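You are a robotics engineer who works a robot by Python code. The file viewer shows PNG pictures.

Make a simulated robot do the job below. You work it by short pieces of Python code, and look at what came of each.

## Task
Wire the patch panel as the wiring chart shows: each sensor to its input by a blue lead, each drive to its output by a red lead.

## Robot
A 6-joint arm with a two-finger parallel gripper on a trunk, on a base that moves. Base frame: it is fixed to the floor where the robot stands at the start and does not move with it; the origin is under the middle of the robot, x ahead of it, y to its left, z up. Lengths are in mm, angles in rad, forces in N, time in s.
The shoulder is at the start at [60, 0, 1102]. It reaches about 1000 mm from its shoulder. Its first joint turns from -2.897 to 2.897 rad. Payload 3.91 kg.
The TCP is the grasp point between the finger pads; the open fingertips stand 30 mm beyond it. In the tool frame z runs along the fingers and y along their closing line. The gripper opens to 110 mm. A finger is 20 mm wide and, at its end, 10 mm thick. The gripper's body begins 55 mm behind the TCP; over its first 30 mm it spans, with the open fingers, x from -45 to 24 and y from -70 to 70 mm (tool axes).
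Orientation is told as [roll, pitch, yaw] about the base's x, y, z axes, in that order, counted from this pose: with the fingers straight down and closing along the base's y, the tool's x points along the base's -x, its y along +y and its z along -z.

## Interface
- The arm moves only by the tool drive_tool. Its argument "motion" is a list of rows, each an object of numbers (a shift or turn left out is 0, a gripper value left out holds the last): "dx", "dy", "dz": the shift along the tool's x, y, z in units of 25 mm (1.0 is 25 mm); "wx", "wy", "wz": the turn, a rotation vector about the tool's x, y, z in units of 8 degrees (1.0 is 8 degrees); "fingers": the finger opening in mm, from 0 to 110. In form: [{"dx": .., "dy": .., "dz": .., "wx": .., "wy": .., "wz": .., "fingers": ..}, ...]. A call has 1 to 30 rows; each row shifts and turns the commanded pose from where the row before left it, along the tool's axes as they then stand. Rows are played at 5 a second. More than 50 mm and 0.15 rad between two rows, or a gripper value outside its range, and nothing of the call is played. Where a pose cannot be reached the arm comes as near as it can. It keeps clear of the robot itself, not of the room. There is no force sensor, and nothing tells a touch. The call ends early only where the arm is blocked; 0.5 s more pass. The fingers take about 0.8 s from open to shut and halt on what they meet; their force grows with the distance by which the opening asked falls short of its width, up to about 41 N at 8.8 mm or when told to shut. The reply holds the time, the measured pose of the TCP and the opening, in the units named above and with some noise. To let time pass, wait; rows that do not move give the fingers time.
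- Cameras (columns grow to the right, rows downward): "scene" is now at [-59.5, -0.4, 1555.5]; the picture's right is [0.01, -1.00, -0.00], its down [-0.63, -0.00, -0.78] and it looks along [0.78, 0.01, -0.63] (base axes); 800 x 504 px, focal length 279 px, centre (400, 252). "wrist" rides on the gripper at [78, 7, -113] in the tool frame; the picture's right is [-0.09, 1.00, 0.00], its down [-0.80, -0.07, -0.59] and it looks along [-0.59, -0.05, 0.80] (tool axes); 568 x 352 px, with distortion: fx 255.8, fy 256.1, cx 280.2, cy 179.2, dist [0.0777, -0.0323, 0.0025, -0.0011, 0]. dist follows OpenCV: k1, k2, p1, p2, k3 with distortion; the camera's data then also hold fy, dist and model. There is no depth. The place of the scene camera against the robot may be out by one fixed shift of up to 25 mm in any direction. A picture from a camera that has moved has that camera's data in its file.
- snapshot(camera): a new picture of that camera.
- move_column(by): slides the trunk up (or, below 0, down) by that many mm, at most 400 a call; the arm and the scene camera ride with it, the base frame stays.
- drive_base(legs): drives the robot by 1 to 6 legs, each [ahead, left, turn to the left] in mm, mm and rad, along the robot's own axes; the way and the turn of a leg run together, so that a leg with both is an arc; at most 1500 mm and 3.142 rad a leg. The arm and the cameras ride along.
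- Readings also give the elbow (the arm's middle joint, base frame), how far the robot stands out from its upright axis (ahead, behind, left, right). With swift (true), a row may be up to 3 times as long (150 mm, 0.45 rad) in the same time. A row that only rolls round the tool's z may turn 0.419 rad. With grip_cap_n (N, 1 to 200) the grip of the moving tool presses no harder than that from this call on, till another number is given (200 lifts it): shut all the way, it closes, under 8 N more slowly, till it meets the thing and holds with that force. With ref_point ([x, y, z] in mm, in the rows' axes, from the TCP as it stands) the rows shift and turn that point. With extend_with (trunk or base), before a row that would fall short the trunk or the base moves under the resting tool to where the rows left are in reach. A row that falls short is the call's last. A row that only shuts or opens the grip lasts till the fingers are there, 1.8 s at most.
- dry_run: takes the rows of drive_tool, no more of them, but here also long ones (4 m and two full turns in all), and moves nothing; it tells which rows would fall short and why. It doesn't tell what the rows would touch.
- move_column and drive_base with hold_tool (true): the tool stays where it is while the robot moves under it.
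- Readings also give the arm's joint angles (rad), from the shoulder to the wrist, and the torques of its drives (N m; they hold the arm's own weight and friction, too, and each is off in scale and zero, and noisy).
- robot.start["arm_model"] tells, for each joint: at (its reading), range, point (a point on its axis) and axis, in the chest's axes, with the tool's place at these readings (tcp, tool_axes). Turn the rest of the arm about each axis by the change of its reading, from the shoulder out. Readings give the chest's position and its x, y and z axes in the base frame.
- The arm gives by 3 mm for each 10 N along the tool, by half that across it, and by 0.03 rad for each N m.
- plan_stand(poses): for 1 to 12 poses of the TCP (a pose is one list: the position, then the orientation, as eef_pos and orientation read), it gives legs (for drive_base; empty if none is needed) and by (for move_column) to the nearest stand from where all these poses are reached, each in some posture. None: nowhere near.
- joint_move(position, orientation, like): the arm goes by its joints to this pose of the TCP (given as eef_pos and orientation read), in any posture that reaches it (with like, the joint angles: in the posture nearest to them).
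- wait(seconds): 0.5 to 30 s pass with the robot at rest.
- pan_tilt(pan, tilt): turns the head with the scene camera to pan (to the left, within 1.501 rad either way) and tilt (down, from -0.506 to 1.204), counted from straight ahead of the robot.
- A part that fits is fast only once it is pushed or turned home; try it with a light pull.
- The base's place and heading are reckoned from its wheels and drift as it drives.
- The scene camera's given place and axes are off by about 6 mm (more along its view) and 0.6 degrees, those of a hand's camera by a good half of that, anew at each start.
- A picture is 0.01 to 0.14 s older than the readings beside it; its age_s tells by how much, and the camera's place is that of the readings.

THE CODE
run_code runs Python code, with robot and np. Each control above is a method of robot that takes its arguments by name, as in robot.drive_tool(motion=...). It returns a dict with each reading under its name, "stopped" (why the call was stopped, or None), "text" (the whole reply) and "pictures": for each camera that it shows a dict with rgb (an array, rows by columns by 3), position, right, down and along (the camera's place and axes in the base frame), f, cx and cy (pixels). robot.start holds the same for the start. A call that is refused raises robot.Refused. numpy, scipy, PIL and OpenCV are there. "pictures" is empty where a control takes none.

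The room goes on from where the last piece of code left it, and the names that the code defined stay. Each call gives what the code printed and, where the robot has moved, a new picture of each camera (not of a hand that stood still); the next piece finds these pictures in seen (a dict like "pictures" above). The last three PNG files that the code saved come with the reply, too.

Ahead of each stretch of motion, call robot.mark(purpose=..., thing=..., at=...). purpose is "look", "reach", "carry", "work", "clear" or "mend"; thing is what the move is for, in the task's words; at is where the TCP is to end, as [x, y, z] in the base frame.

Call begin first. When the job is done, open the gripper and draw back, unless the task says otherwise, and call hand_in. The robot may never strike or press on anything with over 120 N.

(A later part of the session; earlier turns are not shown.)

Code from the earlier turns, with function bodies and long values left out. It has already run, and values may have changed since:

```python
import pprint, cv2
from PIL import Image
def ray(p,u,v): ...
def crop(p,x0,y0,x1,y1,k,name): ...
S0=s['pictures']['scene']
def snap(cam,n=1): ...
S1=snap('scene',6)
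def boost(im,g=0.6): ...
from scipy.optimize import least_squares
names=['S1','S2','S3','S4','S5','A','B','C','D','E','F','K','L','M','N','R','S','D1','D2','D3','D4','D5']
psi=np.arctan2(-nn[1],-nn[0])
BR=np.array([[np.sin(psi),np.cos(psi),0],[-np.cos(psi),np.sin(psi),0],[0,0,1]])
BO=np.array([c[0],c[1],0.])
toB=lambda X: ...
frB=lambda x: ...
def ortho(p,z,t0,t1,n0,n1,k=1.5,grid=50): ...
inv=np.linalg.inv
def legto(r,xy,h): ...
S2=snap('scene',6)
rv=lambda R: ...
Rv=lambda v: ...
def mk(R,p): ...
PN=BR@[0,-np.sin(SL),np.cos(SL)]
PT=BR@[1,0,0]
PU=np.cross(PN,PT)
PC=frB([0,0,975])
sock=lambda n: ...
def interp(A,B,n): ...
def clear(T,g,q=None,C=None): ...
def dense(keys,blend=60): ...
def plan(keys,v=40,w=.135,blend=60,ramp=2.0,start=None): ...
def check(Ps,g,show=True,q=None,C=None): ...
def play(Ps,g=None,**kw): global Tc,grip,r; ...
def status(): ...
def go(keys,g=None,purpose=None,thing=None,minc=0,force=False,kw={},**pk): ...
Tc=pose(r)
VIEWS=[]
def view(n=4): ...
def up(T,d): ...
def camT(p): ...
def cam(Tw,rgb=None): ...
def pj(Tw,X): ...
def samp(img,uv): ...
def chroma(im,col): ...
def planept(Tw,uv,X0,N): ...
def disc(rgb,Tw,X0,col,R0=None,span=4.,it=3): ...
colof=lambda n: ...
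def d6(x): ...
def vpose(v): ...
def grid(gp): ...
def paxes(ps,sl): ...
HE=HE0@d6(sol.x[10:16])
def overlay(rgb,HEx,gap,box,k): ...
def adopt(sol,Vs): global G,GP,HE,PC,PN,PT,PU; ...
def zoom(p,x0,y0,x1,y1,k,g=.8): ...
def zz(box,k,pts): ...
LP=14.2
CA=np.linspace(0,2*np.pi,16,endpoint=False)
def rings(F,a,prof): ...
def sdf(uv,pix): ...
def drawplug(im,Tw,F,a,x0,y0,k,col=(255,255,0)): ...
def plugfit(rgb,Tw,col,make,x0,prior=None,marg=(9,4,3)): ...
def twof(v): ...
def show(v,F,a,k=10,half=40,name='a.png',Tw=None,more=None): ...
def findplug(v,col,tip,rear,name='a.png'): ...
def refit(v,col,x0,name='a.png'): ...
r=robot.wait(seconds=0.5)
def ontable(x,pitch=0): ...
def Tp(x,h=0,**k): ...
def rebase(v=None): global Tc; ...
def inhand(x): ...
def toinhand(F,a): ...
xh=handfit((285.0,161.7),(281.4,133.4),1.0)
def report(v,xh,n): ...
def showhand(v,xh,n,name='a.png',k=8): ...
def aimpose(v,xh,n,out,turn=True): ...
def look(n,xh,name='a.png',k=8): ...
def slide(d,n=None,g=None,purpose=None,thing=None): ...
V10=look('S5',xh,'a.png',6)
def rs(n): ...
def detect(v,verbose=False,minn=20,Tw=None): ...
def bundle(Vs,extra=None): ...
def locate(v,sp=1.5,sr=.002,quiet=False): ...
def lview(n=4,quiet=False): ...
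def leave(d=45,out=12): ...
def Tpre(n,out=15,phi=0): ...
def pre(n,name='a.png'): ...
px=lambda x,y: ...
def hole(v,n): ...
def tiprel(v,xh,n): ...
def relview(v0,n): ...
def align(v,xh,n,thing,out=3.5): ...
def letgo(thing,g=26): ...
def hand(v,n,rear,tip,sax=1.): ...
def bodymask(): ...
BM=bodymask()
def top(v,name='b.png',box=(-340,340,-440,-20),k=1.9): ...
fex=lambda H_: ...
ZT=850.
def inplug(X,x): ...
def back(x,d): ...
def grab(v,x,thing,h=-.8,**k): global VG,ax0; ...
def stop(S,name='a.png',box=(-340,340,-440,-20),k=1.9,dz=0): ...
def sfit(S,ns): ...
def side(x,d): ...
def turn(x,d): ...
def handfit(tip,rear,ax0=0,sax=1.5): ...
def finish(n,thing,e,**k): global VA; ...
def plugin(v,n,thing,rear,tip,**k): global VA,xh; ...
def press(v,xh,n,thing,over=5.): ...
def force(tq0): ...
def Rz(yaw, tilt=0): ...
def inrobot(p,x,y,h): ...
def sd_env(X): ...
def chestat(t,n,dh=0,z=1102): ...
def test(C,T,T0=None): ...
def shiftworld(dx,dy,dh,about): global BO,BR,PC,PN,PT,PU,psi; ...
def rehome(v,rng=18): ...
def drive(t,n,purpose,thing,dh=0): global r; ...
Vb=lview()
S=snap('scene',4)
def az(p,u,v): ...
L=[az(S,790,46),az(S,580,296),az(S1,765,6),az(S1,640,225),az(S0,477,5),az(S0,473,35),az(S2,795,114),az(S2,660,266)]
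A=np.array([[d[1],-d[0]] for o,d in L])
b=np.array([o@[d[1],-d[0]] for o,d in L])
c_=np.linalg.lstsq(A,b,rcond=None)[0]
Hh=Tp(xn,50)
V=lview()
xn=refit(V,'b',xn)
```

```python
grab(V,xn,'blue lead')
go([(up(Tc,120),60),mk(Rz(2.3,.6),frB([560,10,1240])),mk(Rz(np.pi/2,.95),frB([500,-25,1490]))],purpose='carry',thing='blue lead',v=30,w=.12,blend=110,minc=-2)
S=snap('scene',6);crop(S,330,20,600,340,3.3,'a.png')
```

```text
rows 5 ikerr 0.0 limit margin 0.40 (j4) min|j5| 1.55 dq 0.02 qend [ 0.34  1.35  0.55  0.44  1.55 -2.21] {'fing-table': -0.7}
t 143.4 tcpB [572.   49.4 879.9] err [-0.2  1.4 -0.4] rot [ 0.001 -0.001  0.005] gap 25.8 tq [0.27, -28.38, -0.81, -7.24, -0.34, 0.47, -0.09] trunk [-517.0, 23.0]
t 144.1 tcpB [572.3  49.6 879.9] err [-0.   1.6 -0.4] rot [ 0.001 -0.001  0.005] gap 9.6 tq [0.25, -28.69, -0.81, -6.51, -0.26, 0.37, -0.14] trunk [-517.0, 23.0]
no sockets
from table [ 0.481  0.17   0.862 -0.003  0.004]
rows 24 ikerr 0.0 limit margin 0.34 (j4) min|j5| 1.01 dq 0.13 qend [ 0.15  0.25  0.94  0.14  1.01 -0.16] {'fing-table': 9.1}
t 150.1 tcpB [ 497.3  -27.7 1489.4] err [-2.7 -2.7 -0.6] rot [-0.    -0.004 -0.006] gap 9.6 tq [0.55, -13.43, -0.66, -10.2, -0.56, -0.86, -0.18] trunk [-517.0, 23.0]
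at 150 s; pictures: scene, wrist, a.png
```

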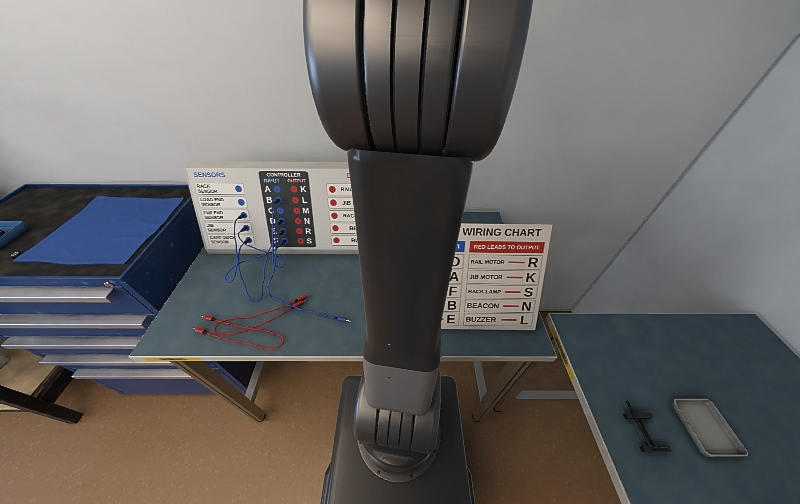

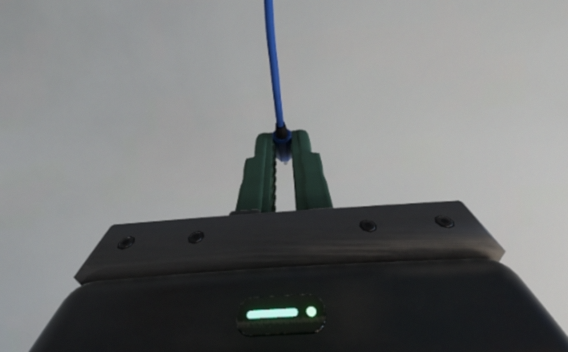

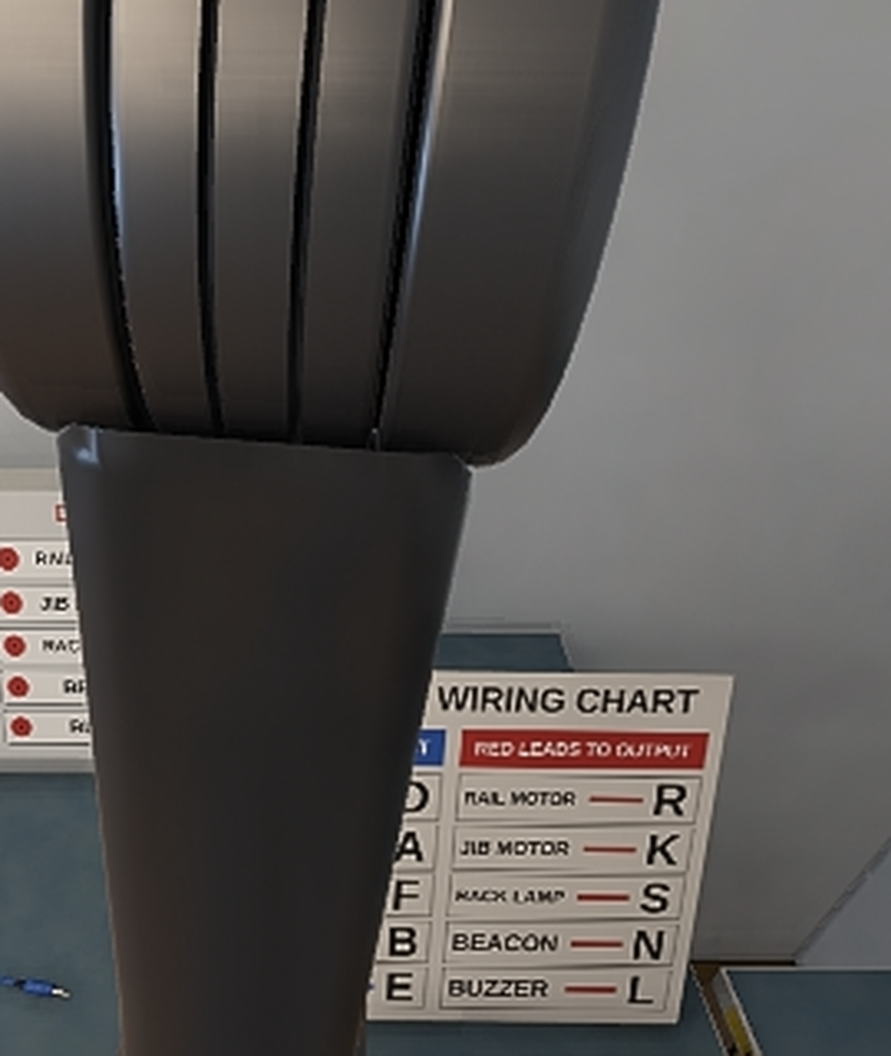

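```python
drive(160,-680,'carry','blue lead')
go([mk(Rz(np.pi/2,.25),frB([200,-120,1465]))],purpose='carry',thing='blue lead',v=25,w=.11)
V=view();rehome(V)
S=snap('scene',4);crop(S,300,60,600,340,3.3,'a.png')
```

```text
drive [-27.039 215.6     0.001] None robot [ 159. -682.] tcp [ 280.  -56. 1489.]
rows 9 ikerr 0.0 limit margin 0.14 (j4) min|j5| 1.00 dq 0.13 qend [-0.05  0.38  0.64 -0.01  1.86  0.04] {}
t 154.5 tcpB [ 200.3 -119.8 1463.7] err [ 0.3  0.2 -1.3] rot [ 0.007 -0.001  0.004] gap 9.6 tq [0.74, -15.28, -0.73, -9.0, -0.67, -0.2, -0.19] trunk [-517.0, 23.0]
rehome ['S1', 'S2', 'S3', 'A', 'B', 'C', 'D', 'K', 'L', 'M', 'N', 'D1', 'D2', 'D3', 'D4'] coarse [1.5 1.5 0. ] fine [-0.894  0.621 -0.   ] res 0.24 robot [ 159. -684.] dh 0.003
at 157 s; pictures: scene, wrist, a.png
```

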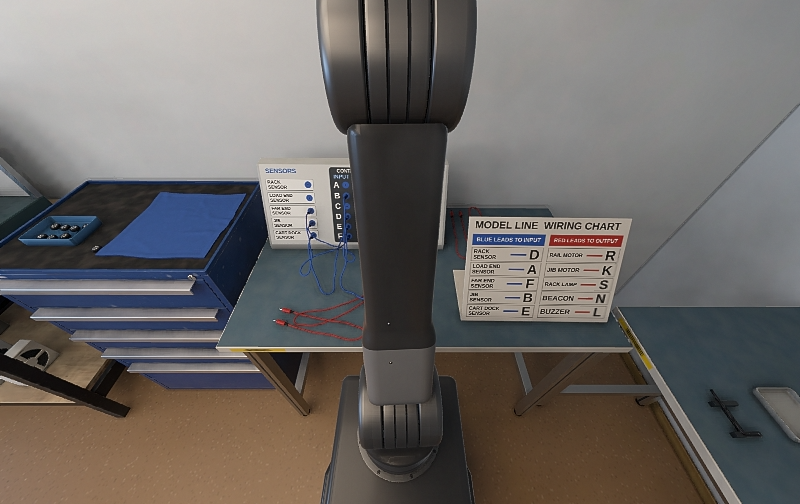

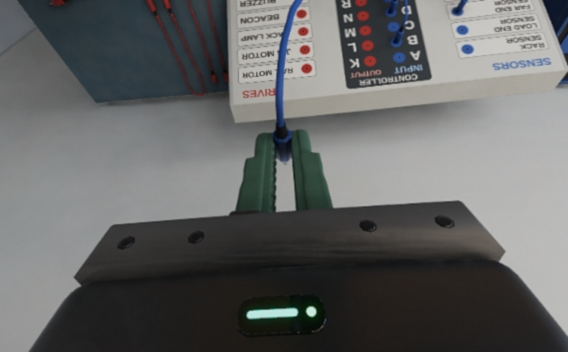

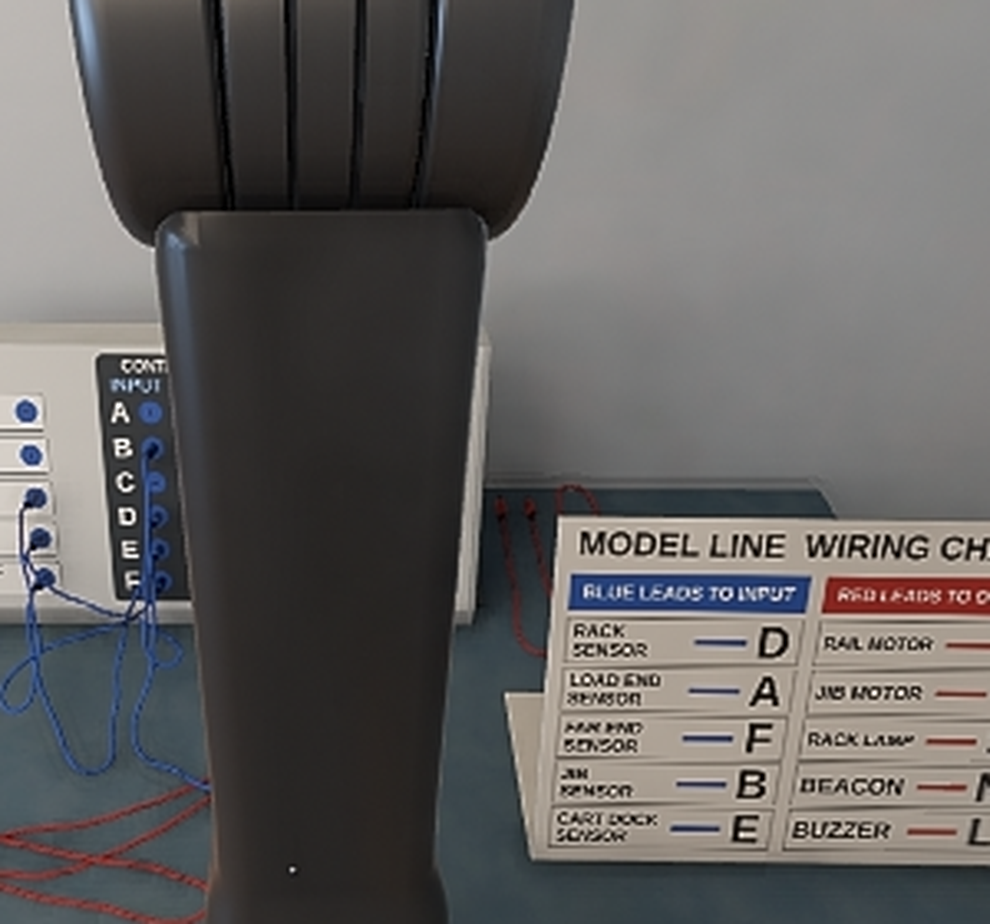

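```python
rebase(V)
go([mk(Rz(np.pi/2,.15),frB([190,-125,1350])),Tpre('A',90),Tpre('A')],purpose='carry',thing='blue lead',v=28,w=.13,blend=60,minc=-1)
V=pre('A')
```

```text
rows 20 ikerr 0.0 limit margin 0.15 (j4) min|j5| 1.26 dq 0.09 qend [-0.39  0.81  0.96 -0.03  1.28  0.39] {}
t 161.8 tcpB [ -21.9   -5.3 1111.2] err [0.1 0.9 1.4] rot [-0.005 -0.001  0.001] gap 9.6 tq [0.25, -24.95, -0.8, -8.69, -0.78, -0.01, -0.16] trunk [-517.0, 23.0]
locate {'S1': 48, 'S2': 48, 'S3': 33, 'S4': 32, 'S5': 34, 'C': 32, 'D': 31, 'K': 48, 'L': 48, 'M': 48, 'N': 48, 'R': 48, 'S': 48, 'D1': 48, 'D2': 48, 'D3': 48, 'D4': 48, 'D5': 44} shift [1.24 0.3  0.35] [-0.     0.     0.001] res 0.25
at 162 s; pictures: scene, wrist, a.png
```

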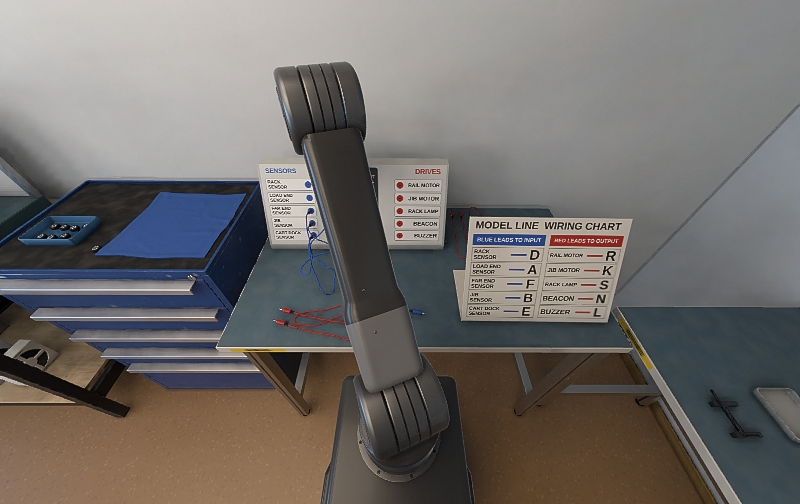

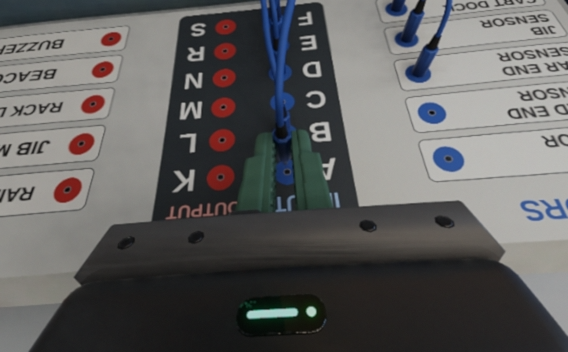

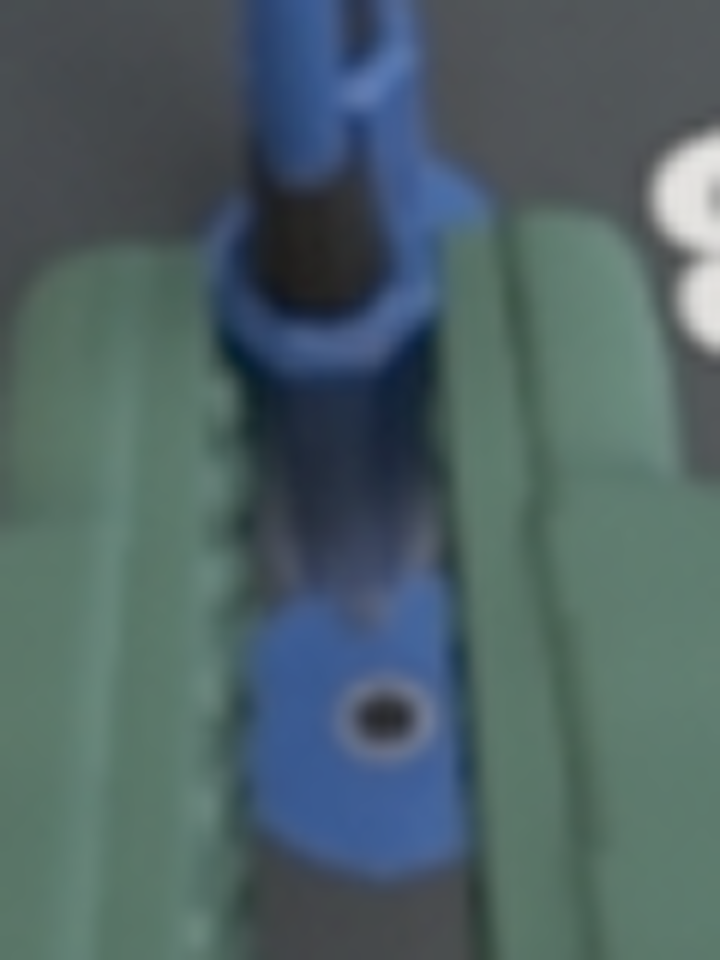

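```python
ok=plugin(V,'A','blue lead',(324,315),(366,638))
```

```text
in hand [-0.847 -0.424 -0.362 -0.027 -0.003] [ 0.   0.1  0.   0.1 -0.9 -0.4]
hole [286.555 171.337] model [286.672 171.28 ] contrast 58
tip rel. socket (t,u,out) [ 0.37  1.39 16.14] axis [ 0.001 -0.027 -1.   ]
rows 3 ikerr 0.0 limit margin 0.72 (j4) min|j5| 1.25 dq 0.02 qend [-0.39  0.83  0.96 -0.04  1.25  0.39] {'fing-panel': 22.8}
t 162.9 tcpB [ -23.1    2.9 1104.9] err [-1.2 -0.9  0.2] rot [ 0.001 -0.001  0.   ] gap 9.6 tq [-0.06, -24.75, -0.67, -8.94, -0.92, 0.12, -0.1] trunk [-517.0, 23.0]
aligned [-0.09 -0.46  4.35] (['S1', 'S2', 'S3', 'S4', 'C', 'D', 'K', 'L', 'M', 'N', 'R', 'S', 'D1', 'D2', 'D3', 'D4', 'D5'], 0.34)
pressed [ -0.25   0.08 -14.56] (['S1', 'K', 'L'], 0.28) N 11.6
pulled 7.6 [ -0.11   0.05 -14.55] N -6.1 (['S1', 'S2', 'S3', 'S4', 'C', 'K', 'L', 'M', 'N', 'D1', 'D2'], 0.19)
HOLDS
at 165 s; pictures: scene, wrist, a.png, b.png
```

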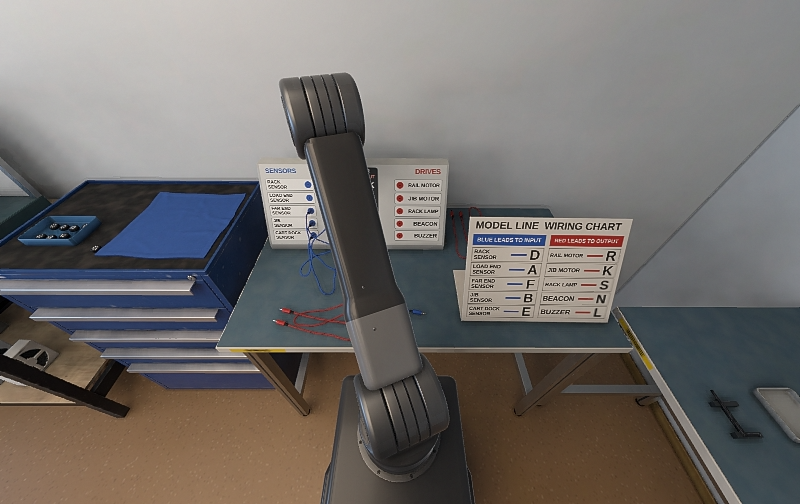

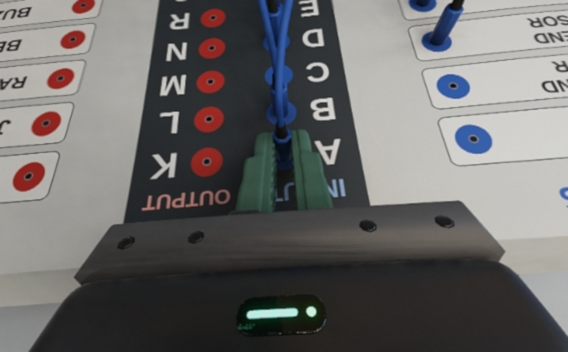

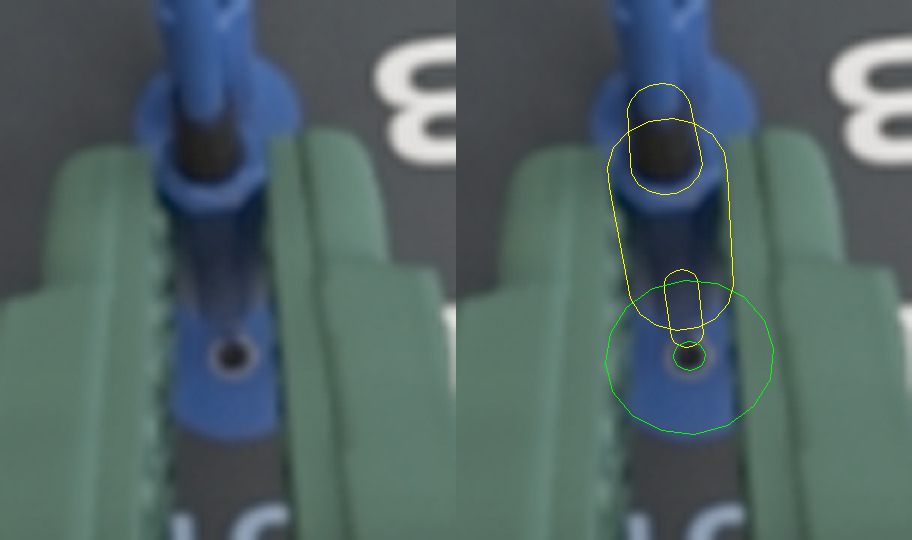

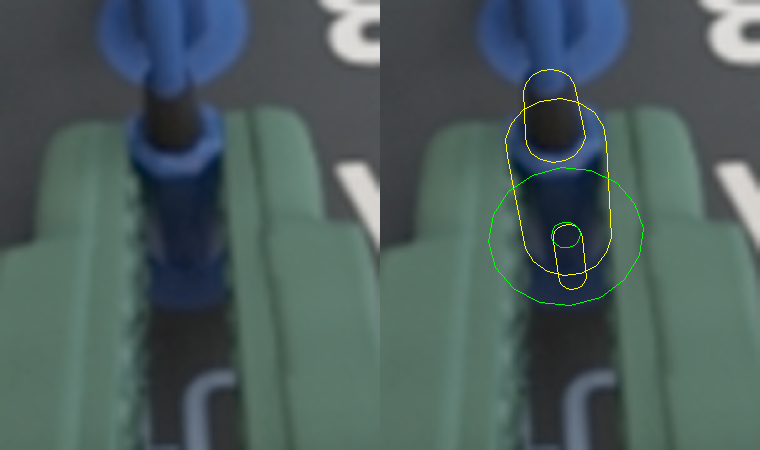

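```python
def top(v,name='b.png',box=(-340,340,-440,-20),k=1.9):
    im=boost(v['rgb'],.8).copy();im[BM]=0;Tw=twof(v);t0,t1,n0,n1=box
    o=ortho(cam(Tw,im),ZT+4,*box,k,grid=0)
    T_,N_=np.meshgrid(np.arange(t0,t1,1/k),np.arange(n1,n0,-1/k));c_=(frB(np.stack([T_,N_,np.full_like(T_,ZT+4)],-1).reshape(-1,3))-Tw[:3,3])@Tw[:3,:3]
    o[(np.hypot(c_[:,0],c_[:,1])>1.5*c_[:,2]).reshape(T_.shape)]=0
    for t in range(int(np.ceil(t0/50))*50,int(t1),50):
        for n in range(int(np.ceil(n0/50))*50,int(n1),50): cv2.circle(o,(int((t-t0)*k),int((n1-n)*k)),1,(255,255,0),-1)
        cv2.putText(o,str(t),(int((t-t0)*k)-12,12),0,.4,(255,255,0),1)
    for n in range(int(np.ceil(n0/50))*50,int(n1),50): cv2.putText(o,str(n),(2,int((n1-n)*k)+4),0,.4,(255,255,0),1)
    Image.fromarray(o).save(name)
letgo('blue lead',25)
go([leave(),mk(Rz(.7,0),frB([40,-225,1140]))],purpose='reach',thing='blue lead',minc=-1,blend=40)
Vm=lview();top(Vm,box=(-200,340,-440,-20),k=2.2)
```

```text
rows 10 ikerr 0.0 limit margin 0.69 (j4) min|j5| 1.19 dq 0.14 qend [-0.44  0.33  1.62  0.    1.19  1.31] {'fing-panel': 16.0, 'fing-plugs': 6.0}
t 168.7 tcpB [  41.4 -225.6 1142.2] err [ 1.4 -0.6  2.2] rot [-0.003 -0.005 -0.   ] gap 25.0 tq [0.61, -12.58, -0.76, -8.29, -0.73, 0.18, -0.17] trunk [-517.0, 23.0]
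locate {'S4': 33, 'S5': 34, 'A': 37, 'B': 22, 'C': 28, 'D': 28, 'E': 24, 'F': 25, 'M': 48, 'N': 48, 'R': 48, 'S': 48} shift [ 0.49 -0.41 -0.41] [-0.001  0.     0.   ] res 0.18
at 169 s; pictures: scene, wrist, b.png
```

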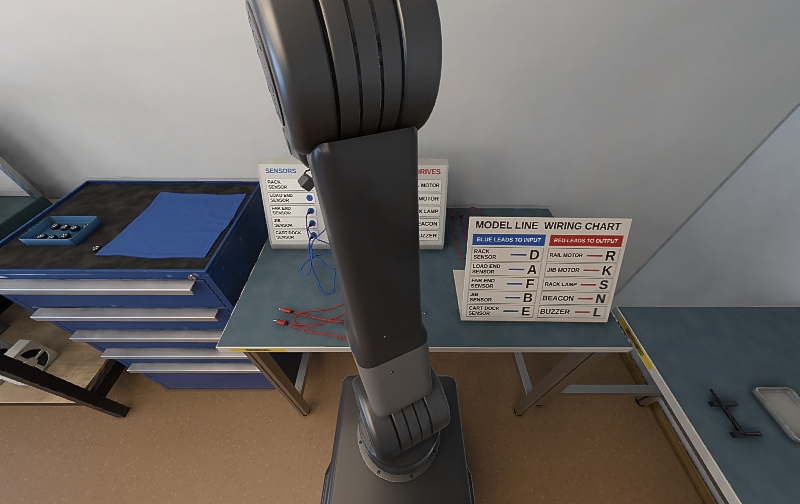

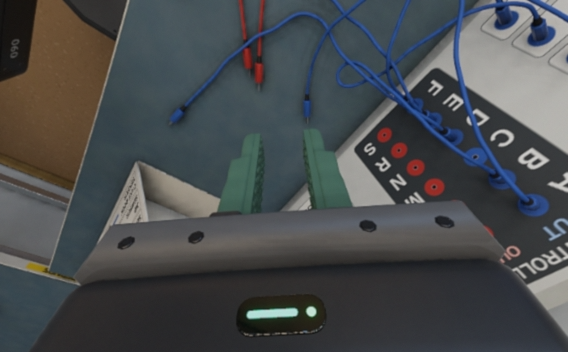

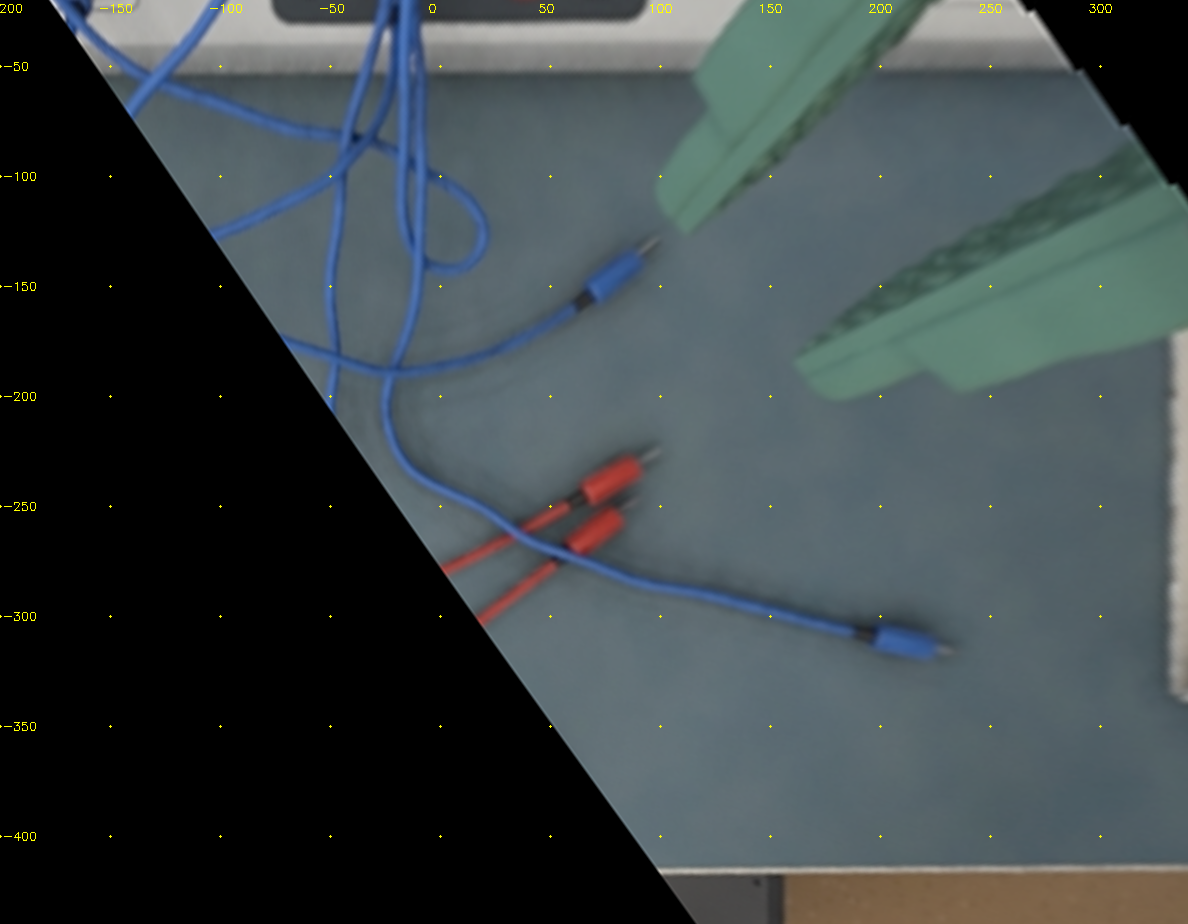

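```python
xm=findplug(Vm,'b',(307,122),(307.5,93),None)
go([Tp(xm,50)],purpose='reach',thing='blue lead',minc=-1,v=35)
V=lview();xn=refit(V,'b',xm)
```

```text
plug [  76.45  -147.176    0.666] from [  74.849 -147.191    0.66 ] rms 0.068
rows 9 ikerr 0.0 limit margin 0.68 (j5) min|j5| 0.60 dq 0.21 qend [-0.48  0.82  1.88 -1.05  0.6   2.32] {}
t 171.0 tcpB [  67.2 -154.4  930.4] err [ 2.2  1.7 -0.7] rot [-0.002 -0.004 -0.006] gap 25.0 tq [0.34, -19.48, -0.66, -3.14, -0.35, 0.39, -0.1] trunk [-517.0, 23.0]
locate {'N': 23, 'R': 39, 'S': 48} shift [ 1.25  1.04 -0.34] [ 0. -0.  0.] res 0.09
plug [  77.313 -146.877    0.657] from [  76.45  -147.176    0.666] rms 0.166
at 171 s; pictures: scene, wrist, a.png
```

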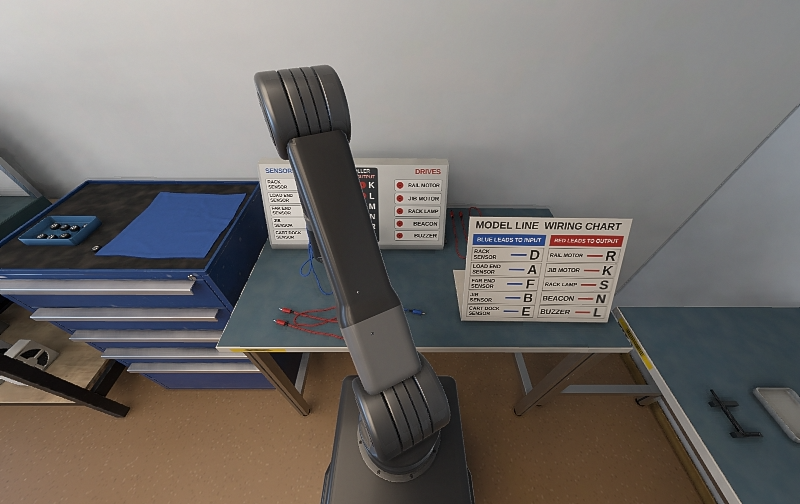

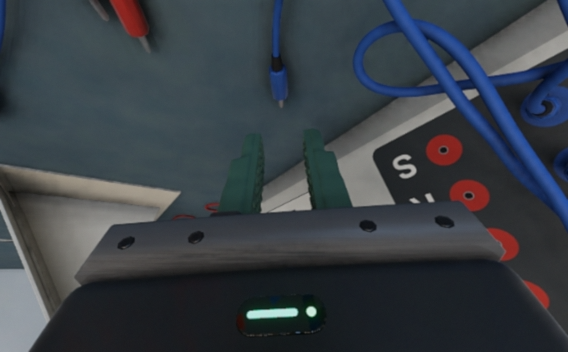

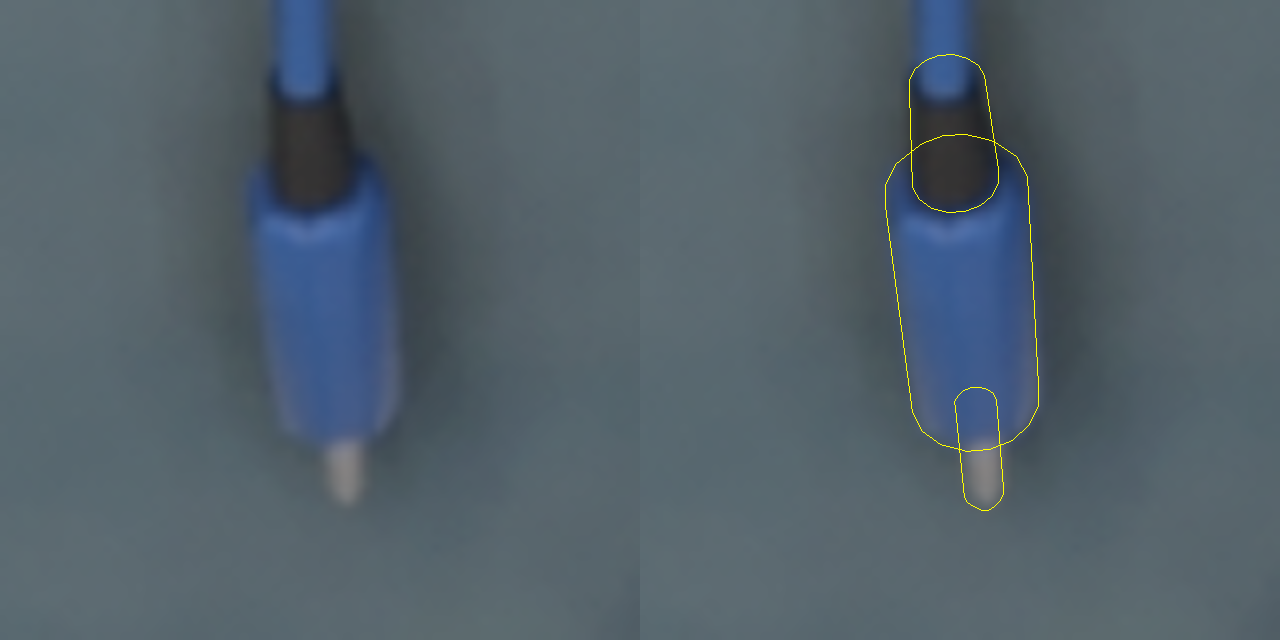

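```python
grab(V,xn,'blue lead')
go([(up(Tc,90),50),mk(Rz(1.2,.25),frB([10,-230,1090])),Tpre('S2',110),Tpre('S2')],purpose='carry',thing='blue lead',v=30,w=.13,blend=70,minc=-2)
V=pre('S2')
```

```text
rows 5 ikerr 0.0 limit margin 0.49 (j5) min|j5| 0.54 dq 0.06 qend [-0.45  0.94  1.89 -1.23  0.54  2.52] {'fing-table': -0.7}
t 172.5 tcpB [  64.3 -156.4  881.8] err [-1.5 -0.7  1.5] rot [ 0.    -0.002  0.002] gap 25.0 tq [0.73, -19.33, -0.8, -1.83, -0.15, 0.32, -0.09] trunk [-517.0, 23.0]
t 173.6 tcpB [  64.5 -156.8  881.8] err [-1.3 -1.   1.5] rot [ 0.001 -0.002  0.002] gap 10.0 tq [0.51, -19.67, -0.74, -1.77, -0.18, 0.27, -0.07] trunk [-517.0, 23.0]
no sockets
from table [ 2.088 -0.806 -0.69  -0.001  0.002]
rows 19 ikerr 0.0 limit margin 0.49 (j5) min|j5| 0.55 dq 0.21 qend [-0.58  0.92  0.88 -0.05  1.26  0.58] {'fing-table': 10.2}
t 178.2 tcpB [-143.   -25.  1071.4] err [1.7 0.3 0.6] rot [-0.002  0.     0.007] gap 9.9 tq [0.22, -26.32, -0.67, -8.64, -0.8, 0.08, -0.07] trunk [-517.0, 23.0]
locate {'S2': 21, 'S4': 22, 'B': 36, 'C': 48, 'D': 37, 'E': 35, 'F': 25, 'K': 48, 'L': 31, 'N': 27} shift [0.9  0.13 0.04] [-0.001  0.     0.   ] res 0.20
at 178 s; pictures: scene, wrist, a.png
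```

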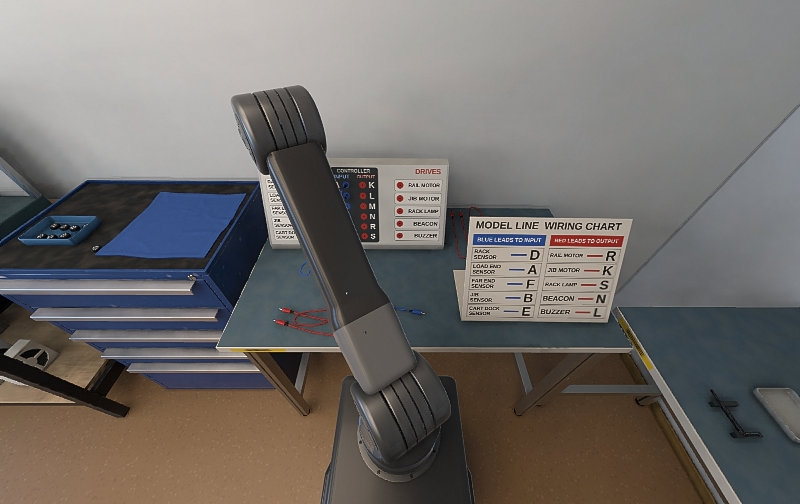

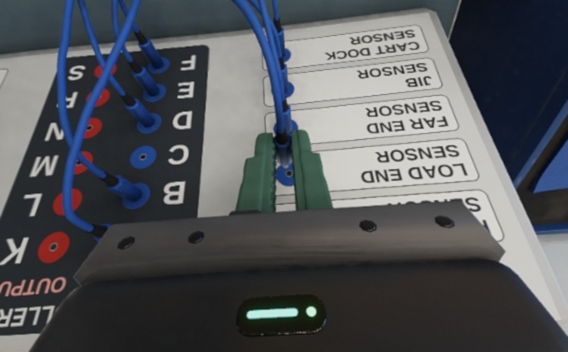

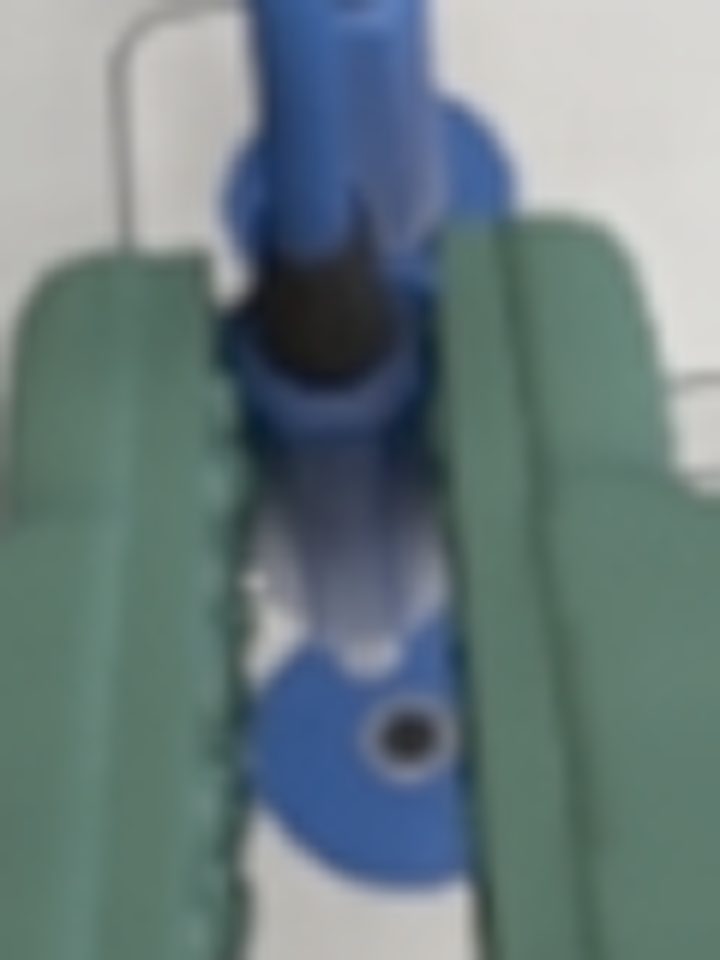

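```python
ok=plugin(V,'S2','blue lead',(327,387),(371,680))
```

```text
in hand [ 4.773 -0.054 -0.564 -0.039  0.003] [ 0.  -0.  -0.  -0.4  1.8  0.9]
hole [288.566 172.891] model [288.755 173.25 ] contrast 57
tip rel. socket (t,u,out) [ 1.77 -0.03 10.8 ] axis [ 0.001 -0.042 -0.999]
rows 3 ikerr 0.0 limit margin 0.75 (j4) min|j5| 1.21 dq 0.03 qend [-0.58  0.91  0.92 -0.07  1.21  0.6 ] {}
t 179.2 tcpB [-146.1  -22.  1068.1] err [-1.3 -1.   0.6] rot [ 0.003 -0.006 -0.007] gap 9.9 tq [0.0, -25.47, -0.74, -8.83, -0.92, 0.08, -0.1] trunk [-517.0, 23.0]
aligned [1.07 1.03 4.35] (['S4', 'B', 'C', 'D', 'E', 'F', 'K', 'L', 'N'], 0.09)
rows 2 ikerr 0.0 limit margin 0.80 (j4) min|j5| 1.20 dq 0.01 qend [-0.58  0.91  0.91 -0.07  1.21  0.6 ] {}
t 180.0 tcpB [-146.9  -19.7 1062.3] err [-1.9 -0.5 -4.4] rot [ 0.001  0.005 -0.004] gap 9.9 tq [0.47, -26.25, -0.67, -8.75, -0.83, 0.05, -0.12] trunk [-517.0, 23.0]
aligned [-0.62 -1.14  1.78] (['S3', 'S4', 'B', 'C', 'D', 'E', 'F', 'K', 'L', 'M', 'N', 'R'], 0.15)
rows 1 ikerr 0.0 limit margin 0.79 (j4) min|j5| 1.21 dq 0.01 qend [-0.58  0.91  0.91 -0.07  1.21  0.6 ] {}
t 180.5 tcpB [-146.1  -19.  1066.8] err [-1.1 -0.   0.2] rot [ 0.002 -0.004  0.004] gap 9.9 tq [0.25, -26.58, -0.51, -8.31, -0.94, -0.04, -0.08] trunk [-517.0, 23.0]
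aligned [ 0.23 -0.45  1.05] (['S3', 'S4', 'B', 'C', 'D', 'E', 'F', 'K', 'L', 'M', 'N', 'R'], 0.12)
no common sockets
pressed [ -0.    0.  -19.2] None N 13.4
pulled 8.1 [  0.02  -1.21 -15.08] N -8.4 (['S3', 'S4', 'B', 'C', 'D', 'E', 'K', 'L', 'M'], 0.36)
LOOSE
at 183 s; pictures: scene, wrist, a.png, b.png
```

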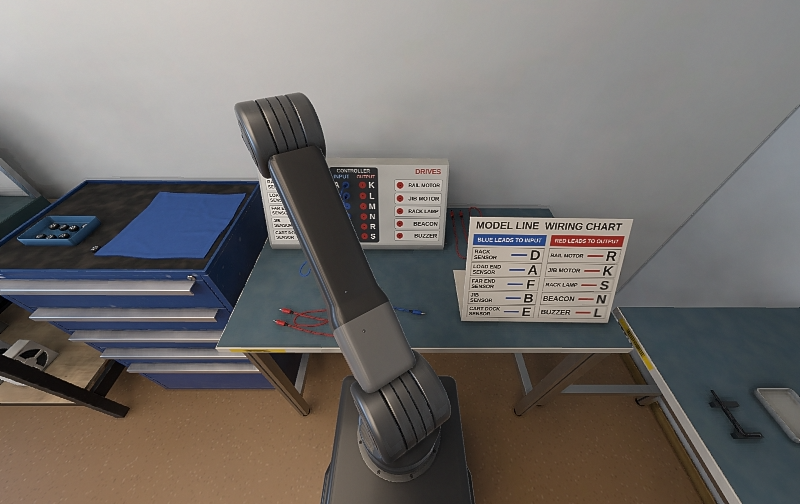

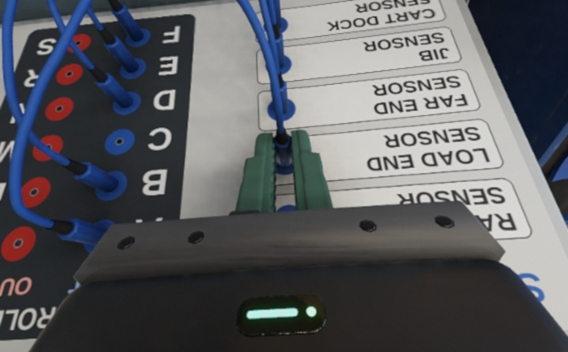

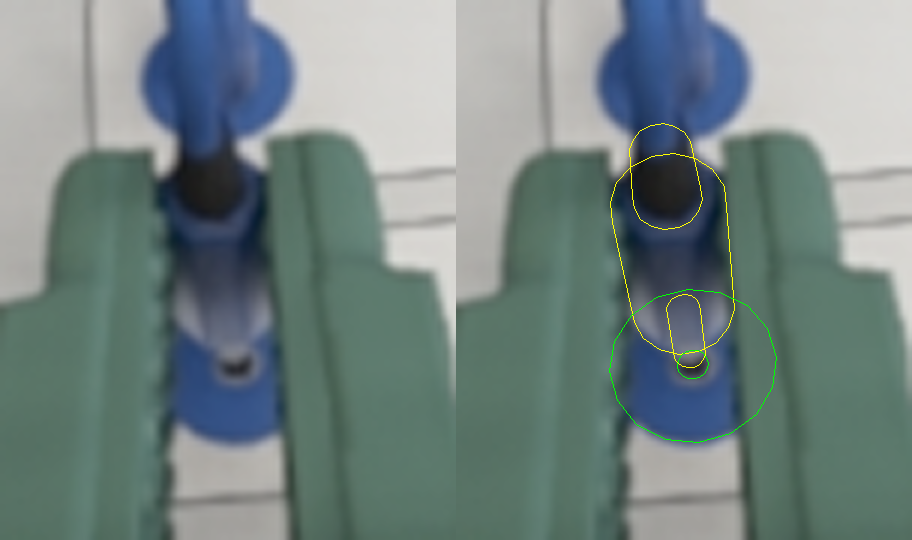

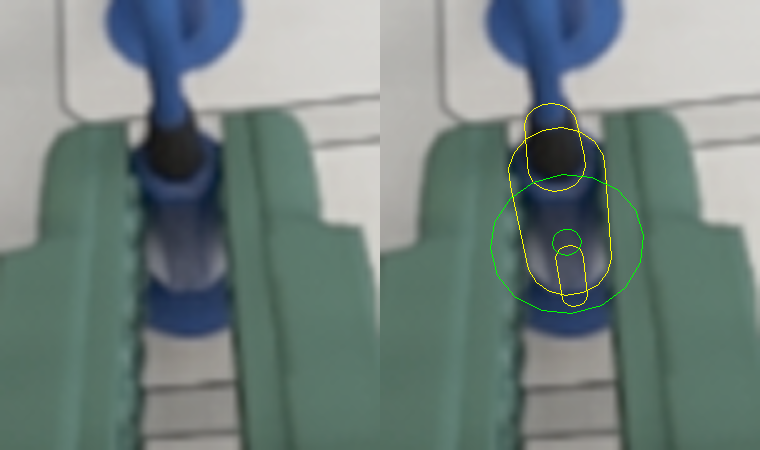

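```python
def relview(v0,n,off=0,v=None):
    v=view() if v is None else v
    guess=mk(Tc[:3,:3],Tc[:3,3]+PN*off)@HE
    for it in range(2):
        detect(v,Tw=guess);com=[k_ for k_ in v['obs'] if k_ in v0['obs'] and k_!=n]
        if not com: print('no common sockets');v['Tw']=guess;return v
        X=np.array([planept(v0['Tw'],v0['obs'][k_],PC,PN) for k_ in com]);U=np.array([v['obs'][k_] for k_ in com])
        sg=np.array([[.1 if min(v['cnt'][k_],v0['cnt'][k_])>42 else .3] for k_ in com])
        Tm=v0['Tw']@inv(HE)@inv(vpose(v0))@vpose(v);T=mk(Tm[:3,:3],Tc[:3,3]+PN*off)
        f=lambda e:np.r_[e[:3]/3,e[3:]/.003,((pj(T@d6(e)@HE,X)-U)/sg).ravel()]
        so=least_squares(f,np.zeros(6),loss='soft_l1',x_scale='jac');guess=v['Tw']=T@d6(so.x)@HE
    v['info']=(len(com),round(float(np.abs(so.fun[6:].reshape(-1,2)*sg).max()),2));return v
def press(v,xh,n,thing,over=5.):
    rebase(v);tq0=np.array(r['joint torques']);A=aimpose(v,xh,n,1.,False);B=aimpose(v,xh,n,-LP-over,False)
    Ps=([A] if tiprel(v,xh,n)[2]>1.6 else [])+interp(A,B,5);robot.mark(purpose='work',thing=thing,at=[float(x) for x in B[:3,3]]);play(Ps)
    Fp=force(tq0)
    v2=relview(v,n,over);e=tiprel(v2,xh,n);print('pressed',e.round(2),v2.get('info'),'N %.1f'%Fp)
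    showhand(v2,xh,n,'b.png',5)
    if e[2]>-12.3 or 'info' not in v2: print('NOT HOME or unseen');return False
    d=float(np.clip(.3*Fp+3.8,6,9.5));T=mk(Tc[:3,:3],Tc[:3,3]+PN*d);play(interp(Tc,T,2))
    v3=relview(v,n,over-d);e3=tiprel(v3,xh,n);print('pulled %.1f'%d,e3.round(2),'N %.1f'%force(tq0),v3.get('info'))
    ok=e3[2]-e[2]<1.3;print('HOLDS' if ok else 'LOOSE');return ok
v2=relview(VA,'S2',-3.1,VIEWS[-2]);print(tiprel(v2,xh,'S2'),v2['info'],tiprel(VIEWS[-1],xh,'S2'))
```

```text
[  0.065  -1.243 -13.405] (12, 0.1) [  0.023  -1.212 -15.078]
at 183 s; pictures: none, as the robot has not moved
```

```python
va,vb=VIEWS[-2],VIEWS[-1];print(len(VIEWS))
vb=relview(VA,'S2',-3.1,vb);print(tiprel(vb,xh,'S2'),vb['info'])
for k_ in va['obs']:
    if k_ in vb['obs']: print(k_,va['obs'][k_],vb['obs'][k_]-va['obs'][k_])
print(toB(va['T'][:3,3]),toB(vb['T'][:3,3]),rv(va['T'][:3,:3].T@vb['T'][:3,:3]),rv(va['Tw'][:3,:3].T@vb['Tw'][:3,:3]))
Image.fromarray(np.concatenate([zoom(va,245,90,325,215,7,.7),zoom(vb,245,90,325,215,7,.7)],1)).save('a.png')
```

```text
76
[  0.079  -1.174 -15.32 ] (12, 0.21)
S3 [281.284 110.67 ] [-0.409 -1.874]
S4 [278.563  67.072] [-0.615 -3.016]
B [112.798 185.34 ] [-1.994 -0.242]
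C [121.611 142.143] [-2.335 -0.96 ]
D [129.098 104.419] [-2.707 -1.738]
E [135.457  70.649] [-2.943 -2.59 ]
F [140.966  40.313] [-3.2   -3.302]
K [ 20.32  242.176] [-2.334  0.754]
L [ 36.813 191.47 ] [-2.965  0.087]
M [ 50.715 148.046] [-3.339 -0.72 ]
N [ 62.66  109.883] [-3.694 -1.53 ]
R [73.011 75.961] [-3.925 -2.358]
S [81.997 45.812] [-4.21  -3.059]
[-146.393   -5.667 1059.1  ] [-146.516   -4.732 1056.2  ] [-0.004 -0.016 -0.004] [-0.014  0.003  0.003]
at 183 s; pictures: a.png
```

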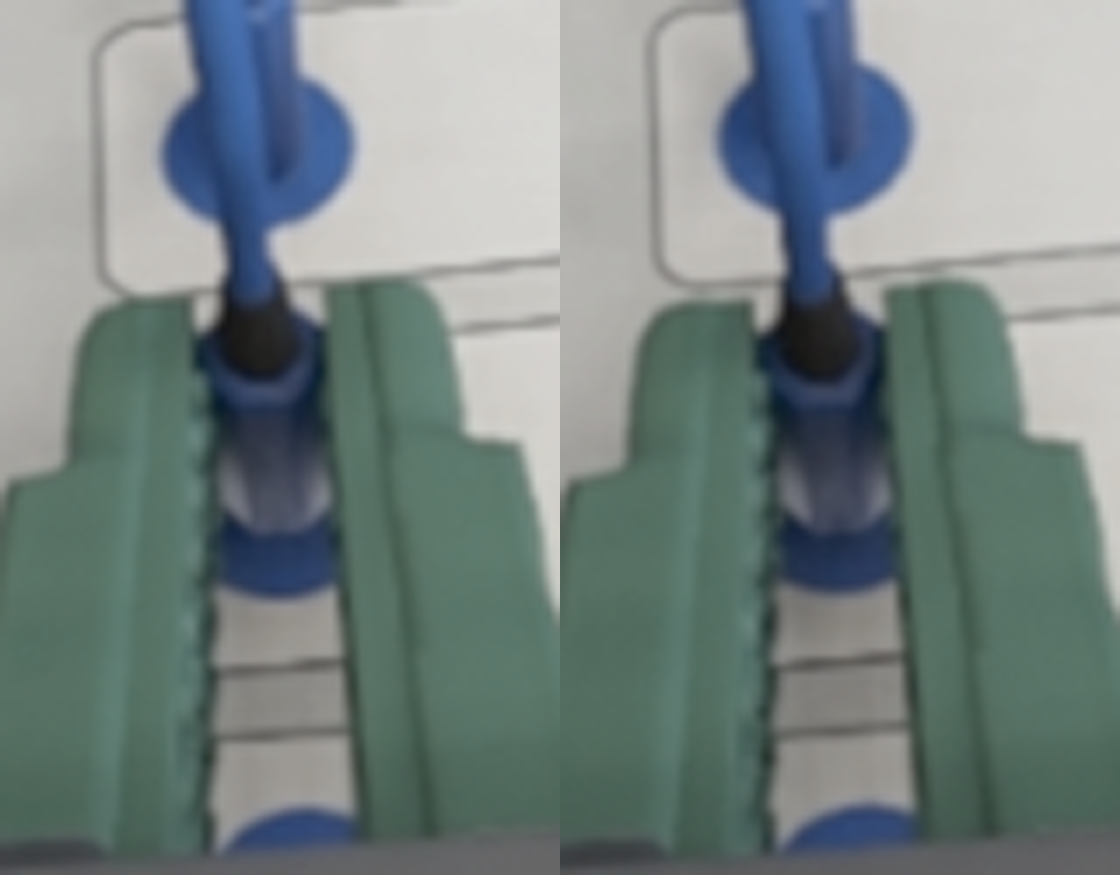

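```python
for i,v in enumerate(VIEWS):
    T=twof(v)@inv(HE)
    if i>=28 and v['gap']<12: print(i,toB(v['T'][:3,3]).round(0),end='; ')
def strip(v): return zoom(v,268,115,302,185,9,.6)
idx=[i for i,v in enumerate(VIEWS) if 'info' in v and any(np.linalg.norm(toB(v['T'][:3,3])-q_)<4 for q_ in ([-144,-37,979],[-144,-22,1019]))]
print(idx)
Image.fromarray(np.concatenate([strip(v) for v in [V10]+[VIEWS[i] for i in idx[::2]]+[va,vb]],1)).save('a.png')
```

```text
29 [ -87. -231.  881.]; 30 [ -58. -200.  976.]; 31 [-150.  -61.  990.]; 32 [-149.  -52.  988.]; 33 [-151.  -34.  981.]; 34 [-151.  -34.  980.]; 37 [134. -86. 881.]; 38 [-151.  -44. 1030.]; 39 [-149.  -34. 1026.]; 40 [-151.  -35. 1025.]; 41 [-151.  -18. 1019.]; 42 [-151.  -20. 1019.]; 45 [  80. -278.  881.]; 46 [ 234. -273. 1369.]; 47 [ -27.  -51. 1015.]; 48 [ -29.  -39. 1010.]; 49 [ -27.  -38. 1010.]; 50 [ -28.  -24. 1001.]; 51 [ -28.  -24. 1001.]; 53 [ -75. -278.  881.]; 54 [ -25.  -19. 1074.]; 55 [ -27.  -11. 1073.]; 56 [ -27.    7. 1065.]; 57 [ -28.    7. 1064.]; 61 [572.  48. 880.]; 62 [ 200. -121. 1464.]; 63 [ -22.   -5. 1111.]; 64 [ -23.    3. 1105.]; 65 [ -23.   21. 1096.]; 66 [ -22.   21. 1097.]; 69 [  64. -157.  882.]; 70 [-143.  -25. 1071.]; 71 [-146.  -22. 1068.]; 72 [-147.  -20. 1062.]; 73 [-146.  -19. 1067.]; 74 [-146.   -6. 1059.]; 75 [-147.   -5. 1056.]; []
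at 183 s; pictures: a.png
```

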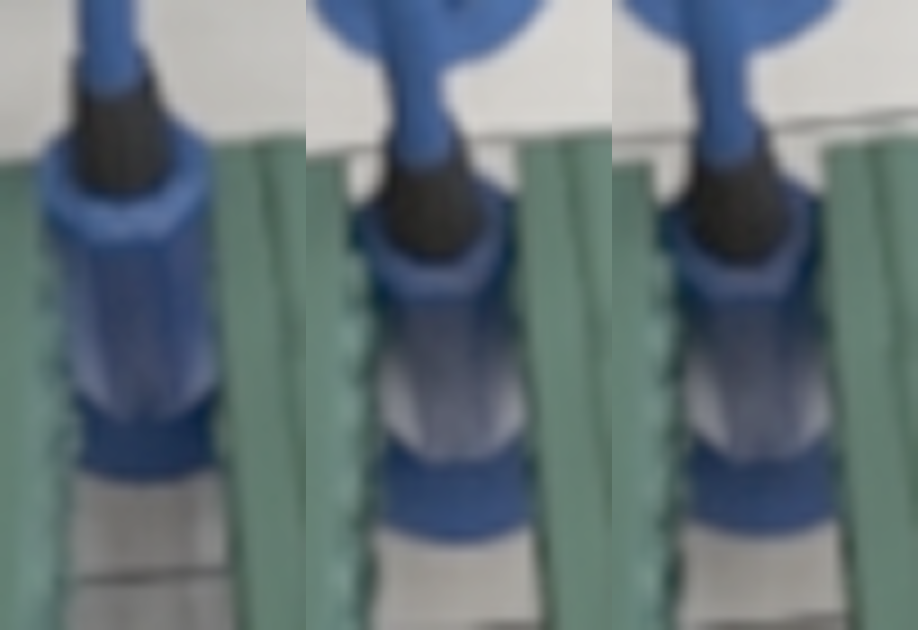

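```python
tq0=np.array([0.25,-26.58,-0.51,-8.31,-0.94,-0.04,-0.08])
T=mk(Tc[:3,:3],Tc[:3,3]-PN*11.5-PU*1.2);robot.mark(purpose='work',thing='blue lead',at=[float(x) for x in T[:3,3]]);play(interp(Tc,T,3))
vc=relview(VA,'S2',6.5);print(tiprel(vc,xh,'S2'),vc['info'],force(tq0))
Image.fromarray(np.concatenate([strip(v) for v in [V10,VIEWS[33],VIEWS[41],vb,vc]],1)).save('a.png')
```

```text
[  0.065  -1.296 -17.139] (12, 0.1) 9.849470129882977
at 184 s; pictures: scene, wrist, a.png
```

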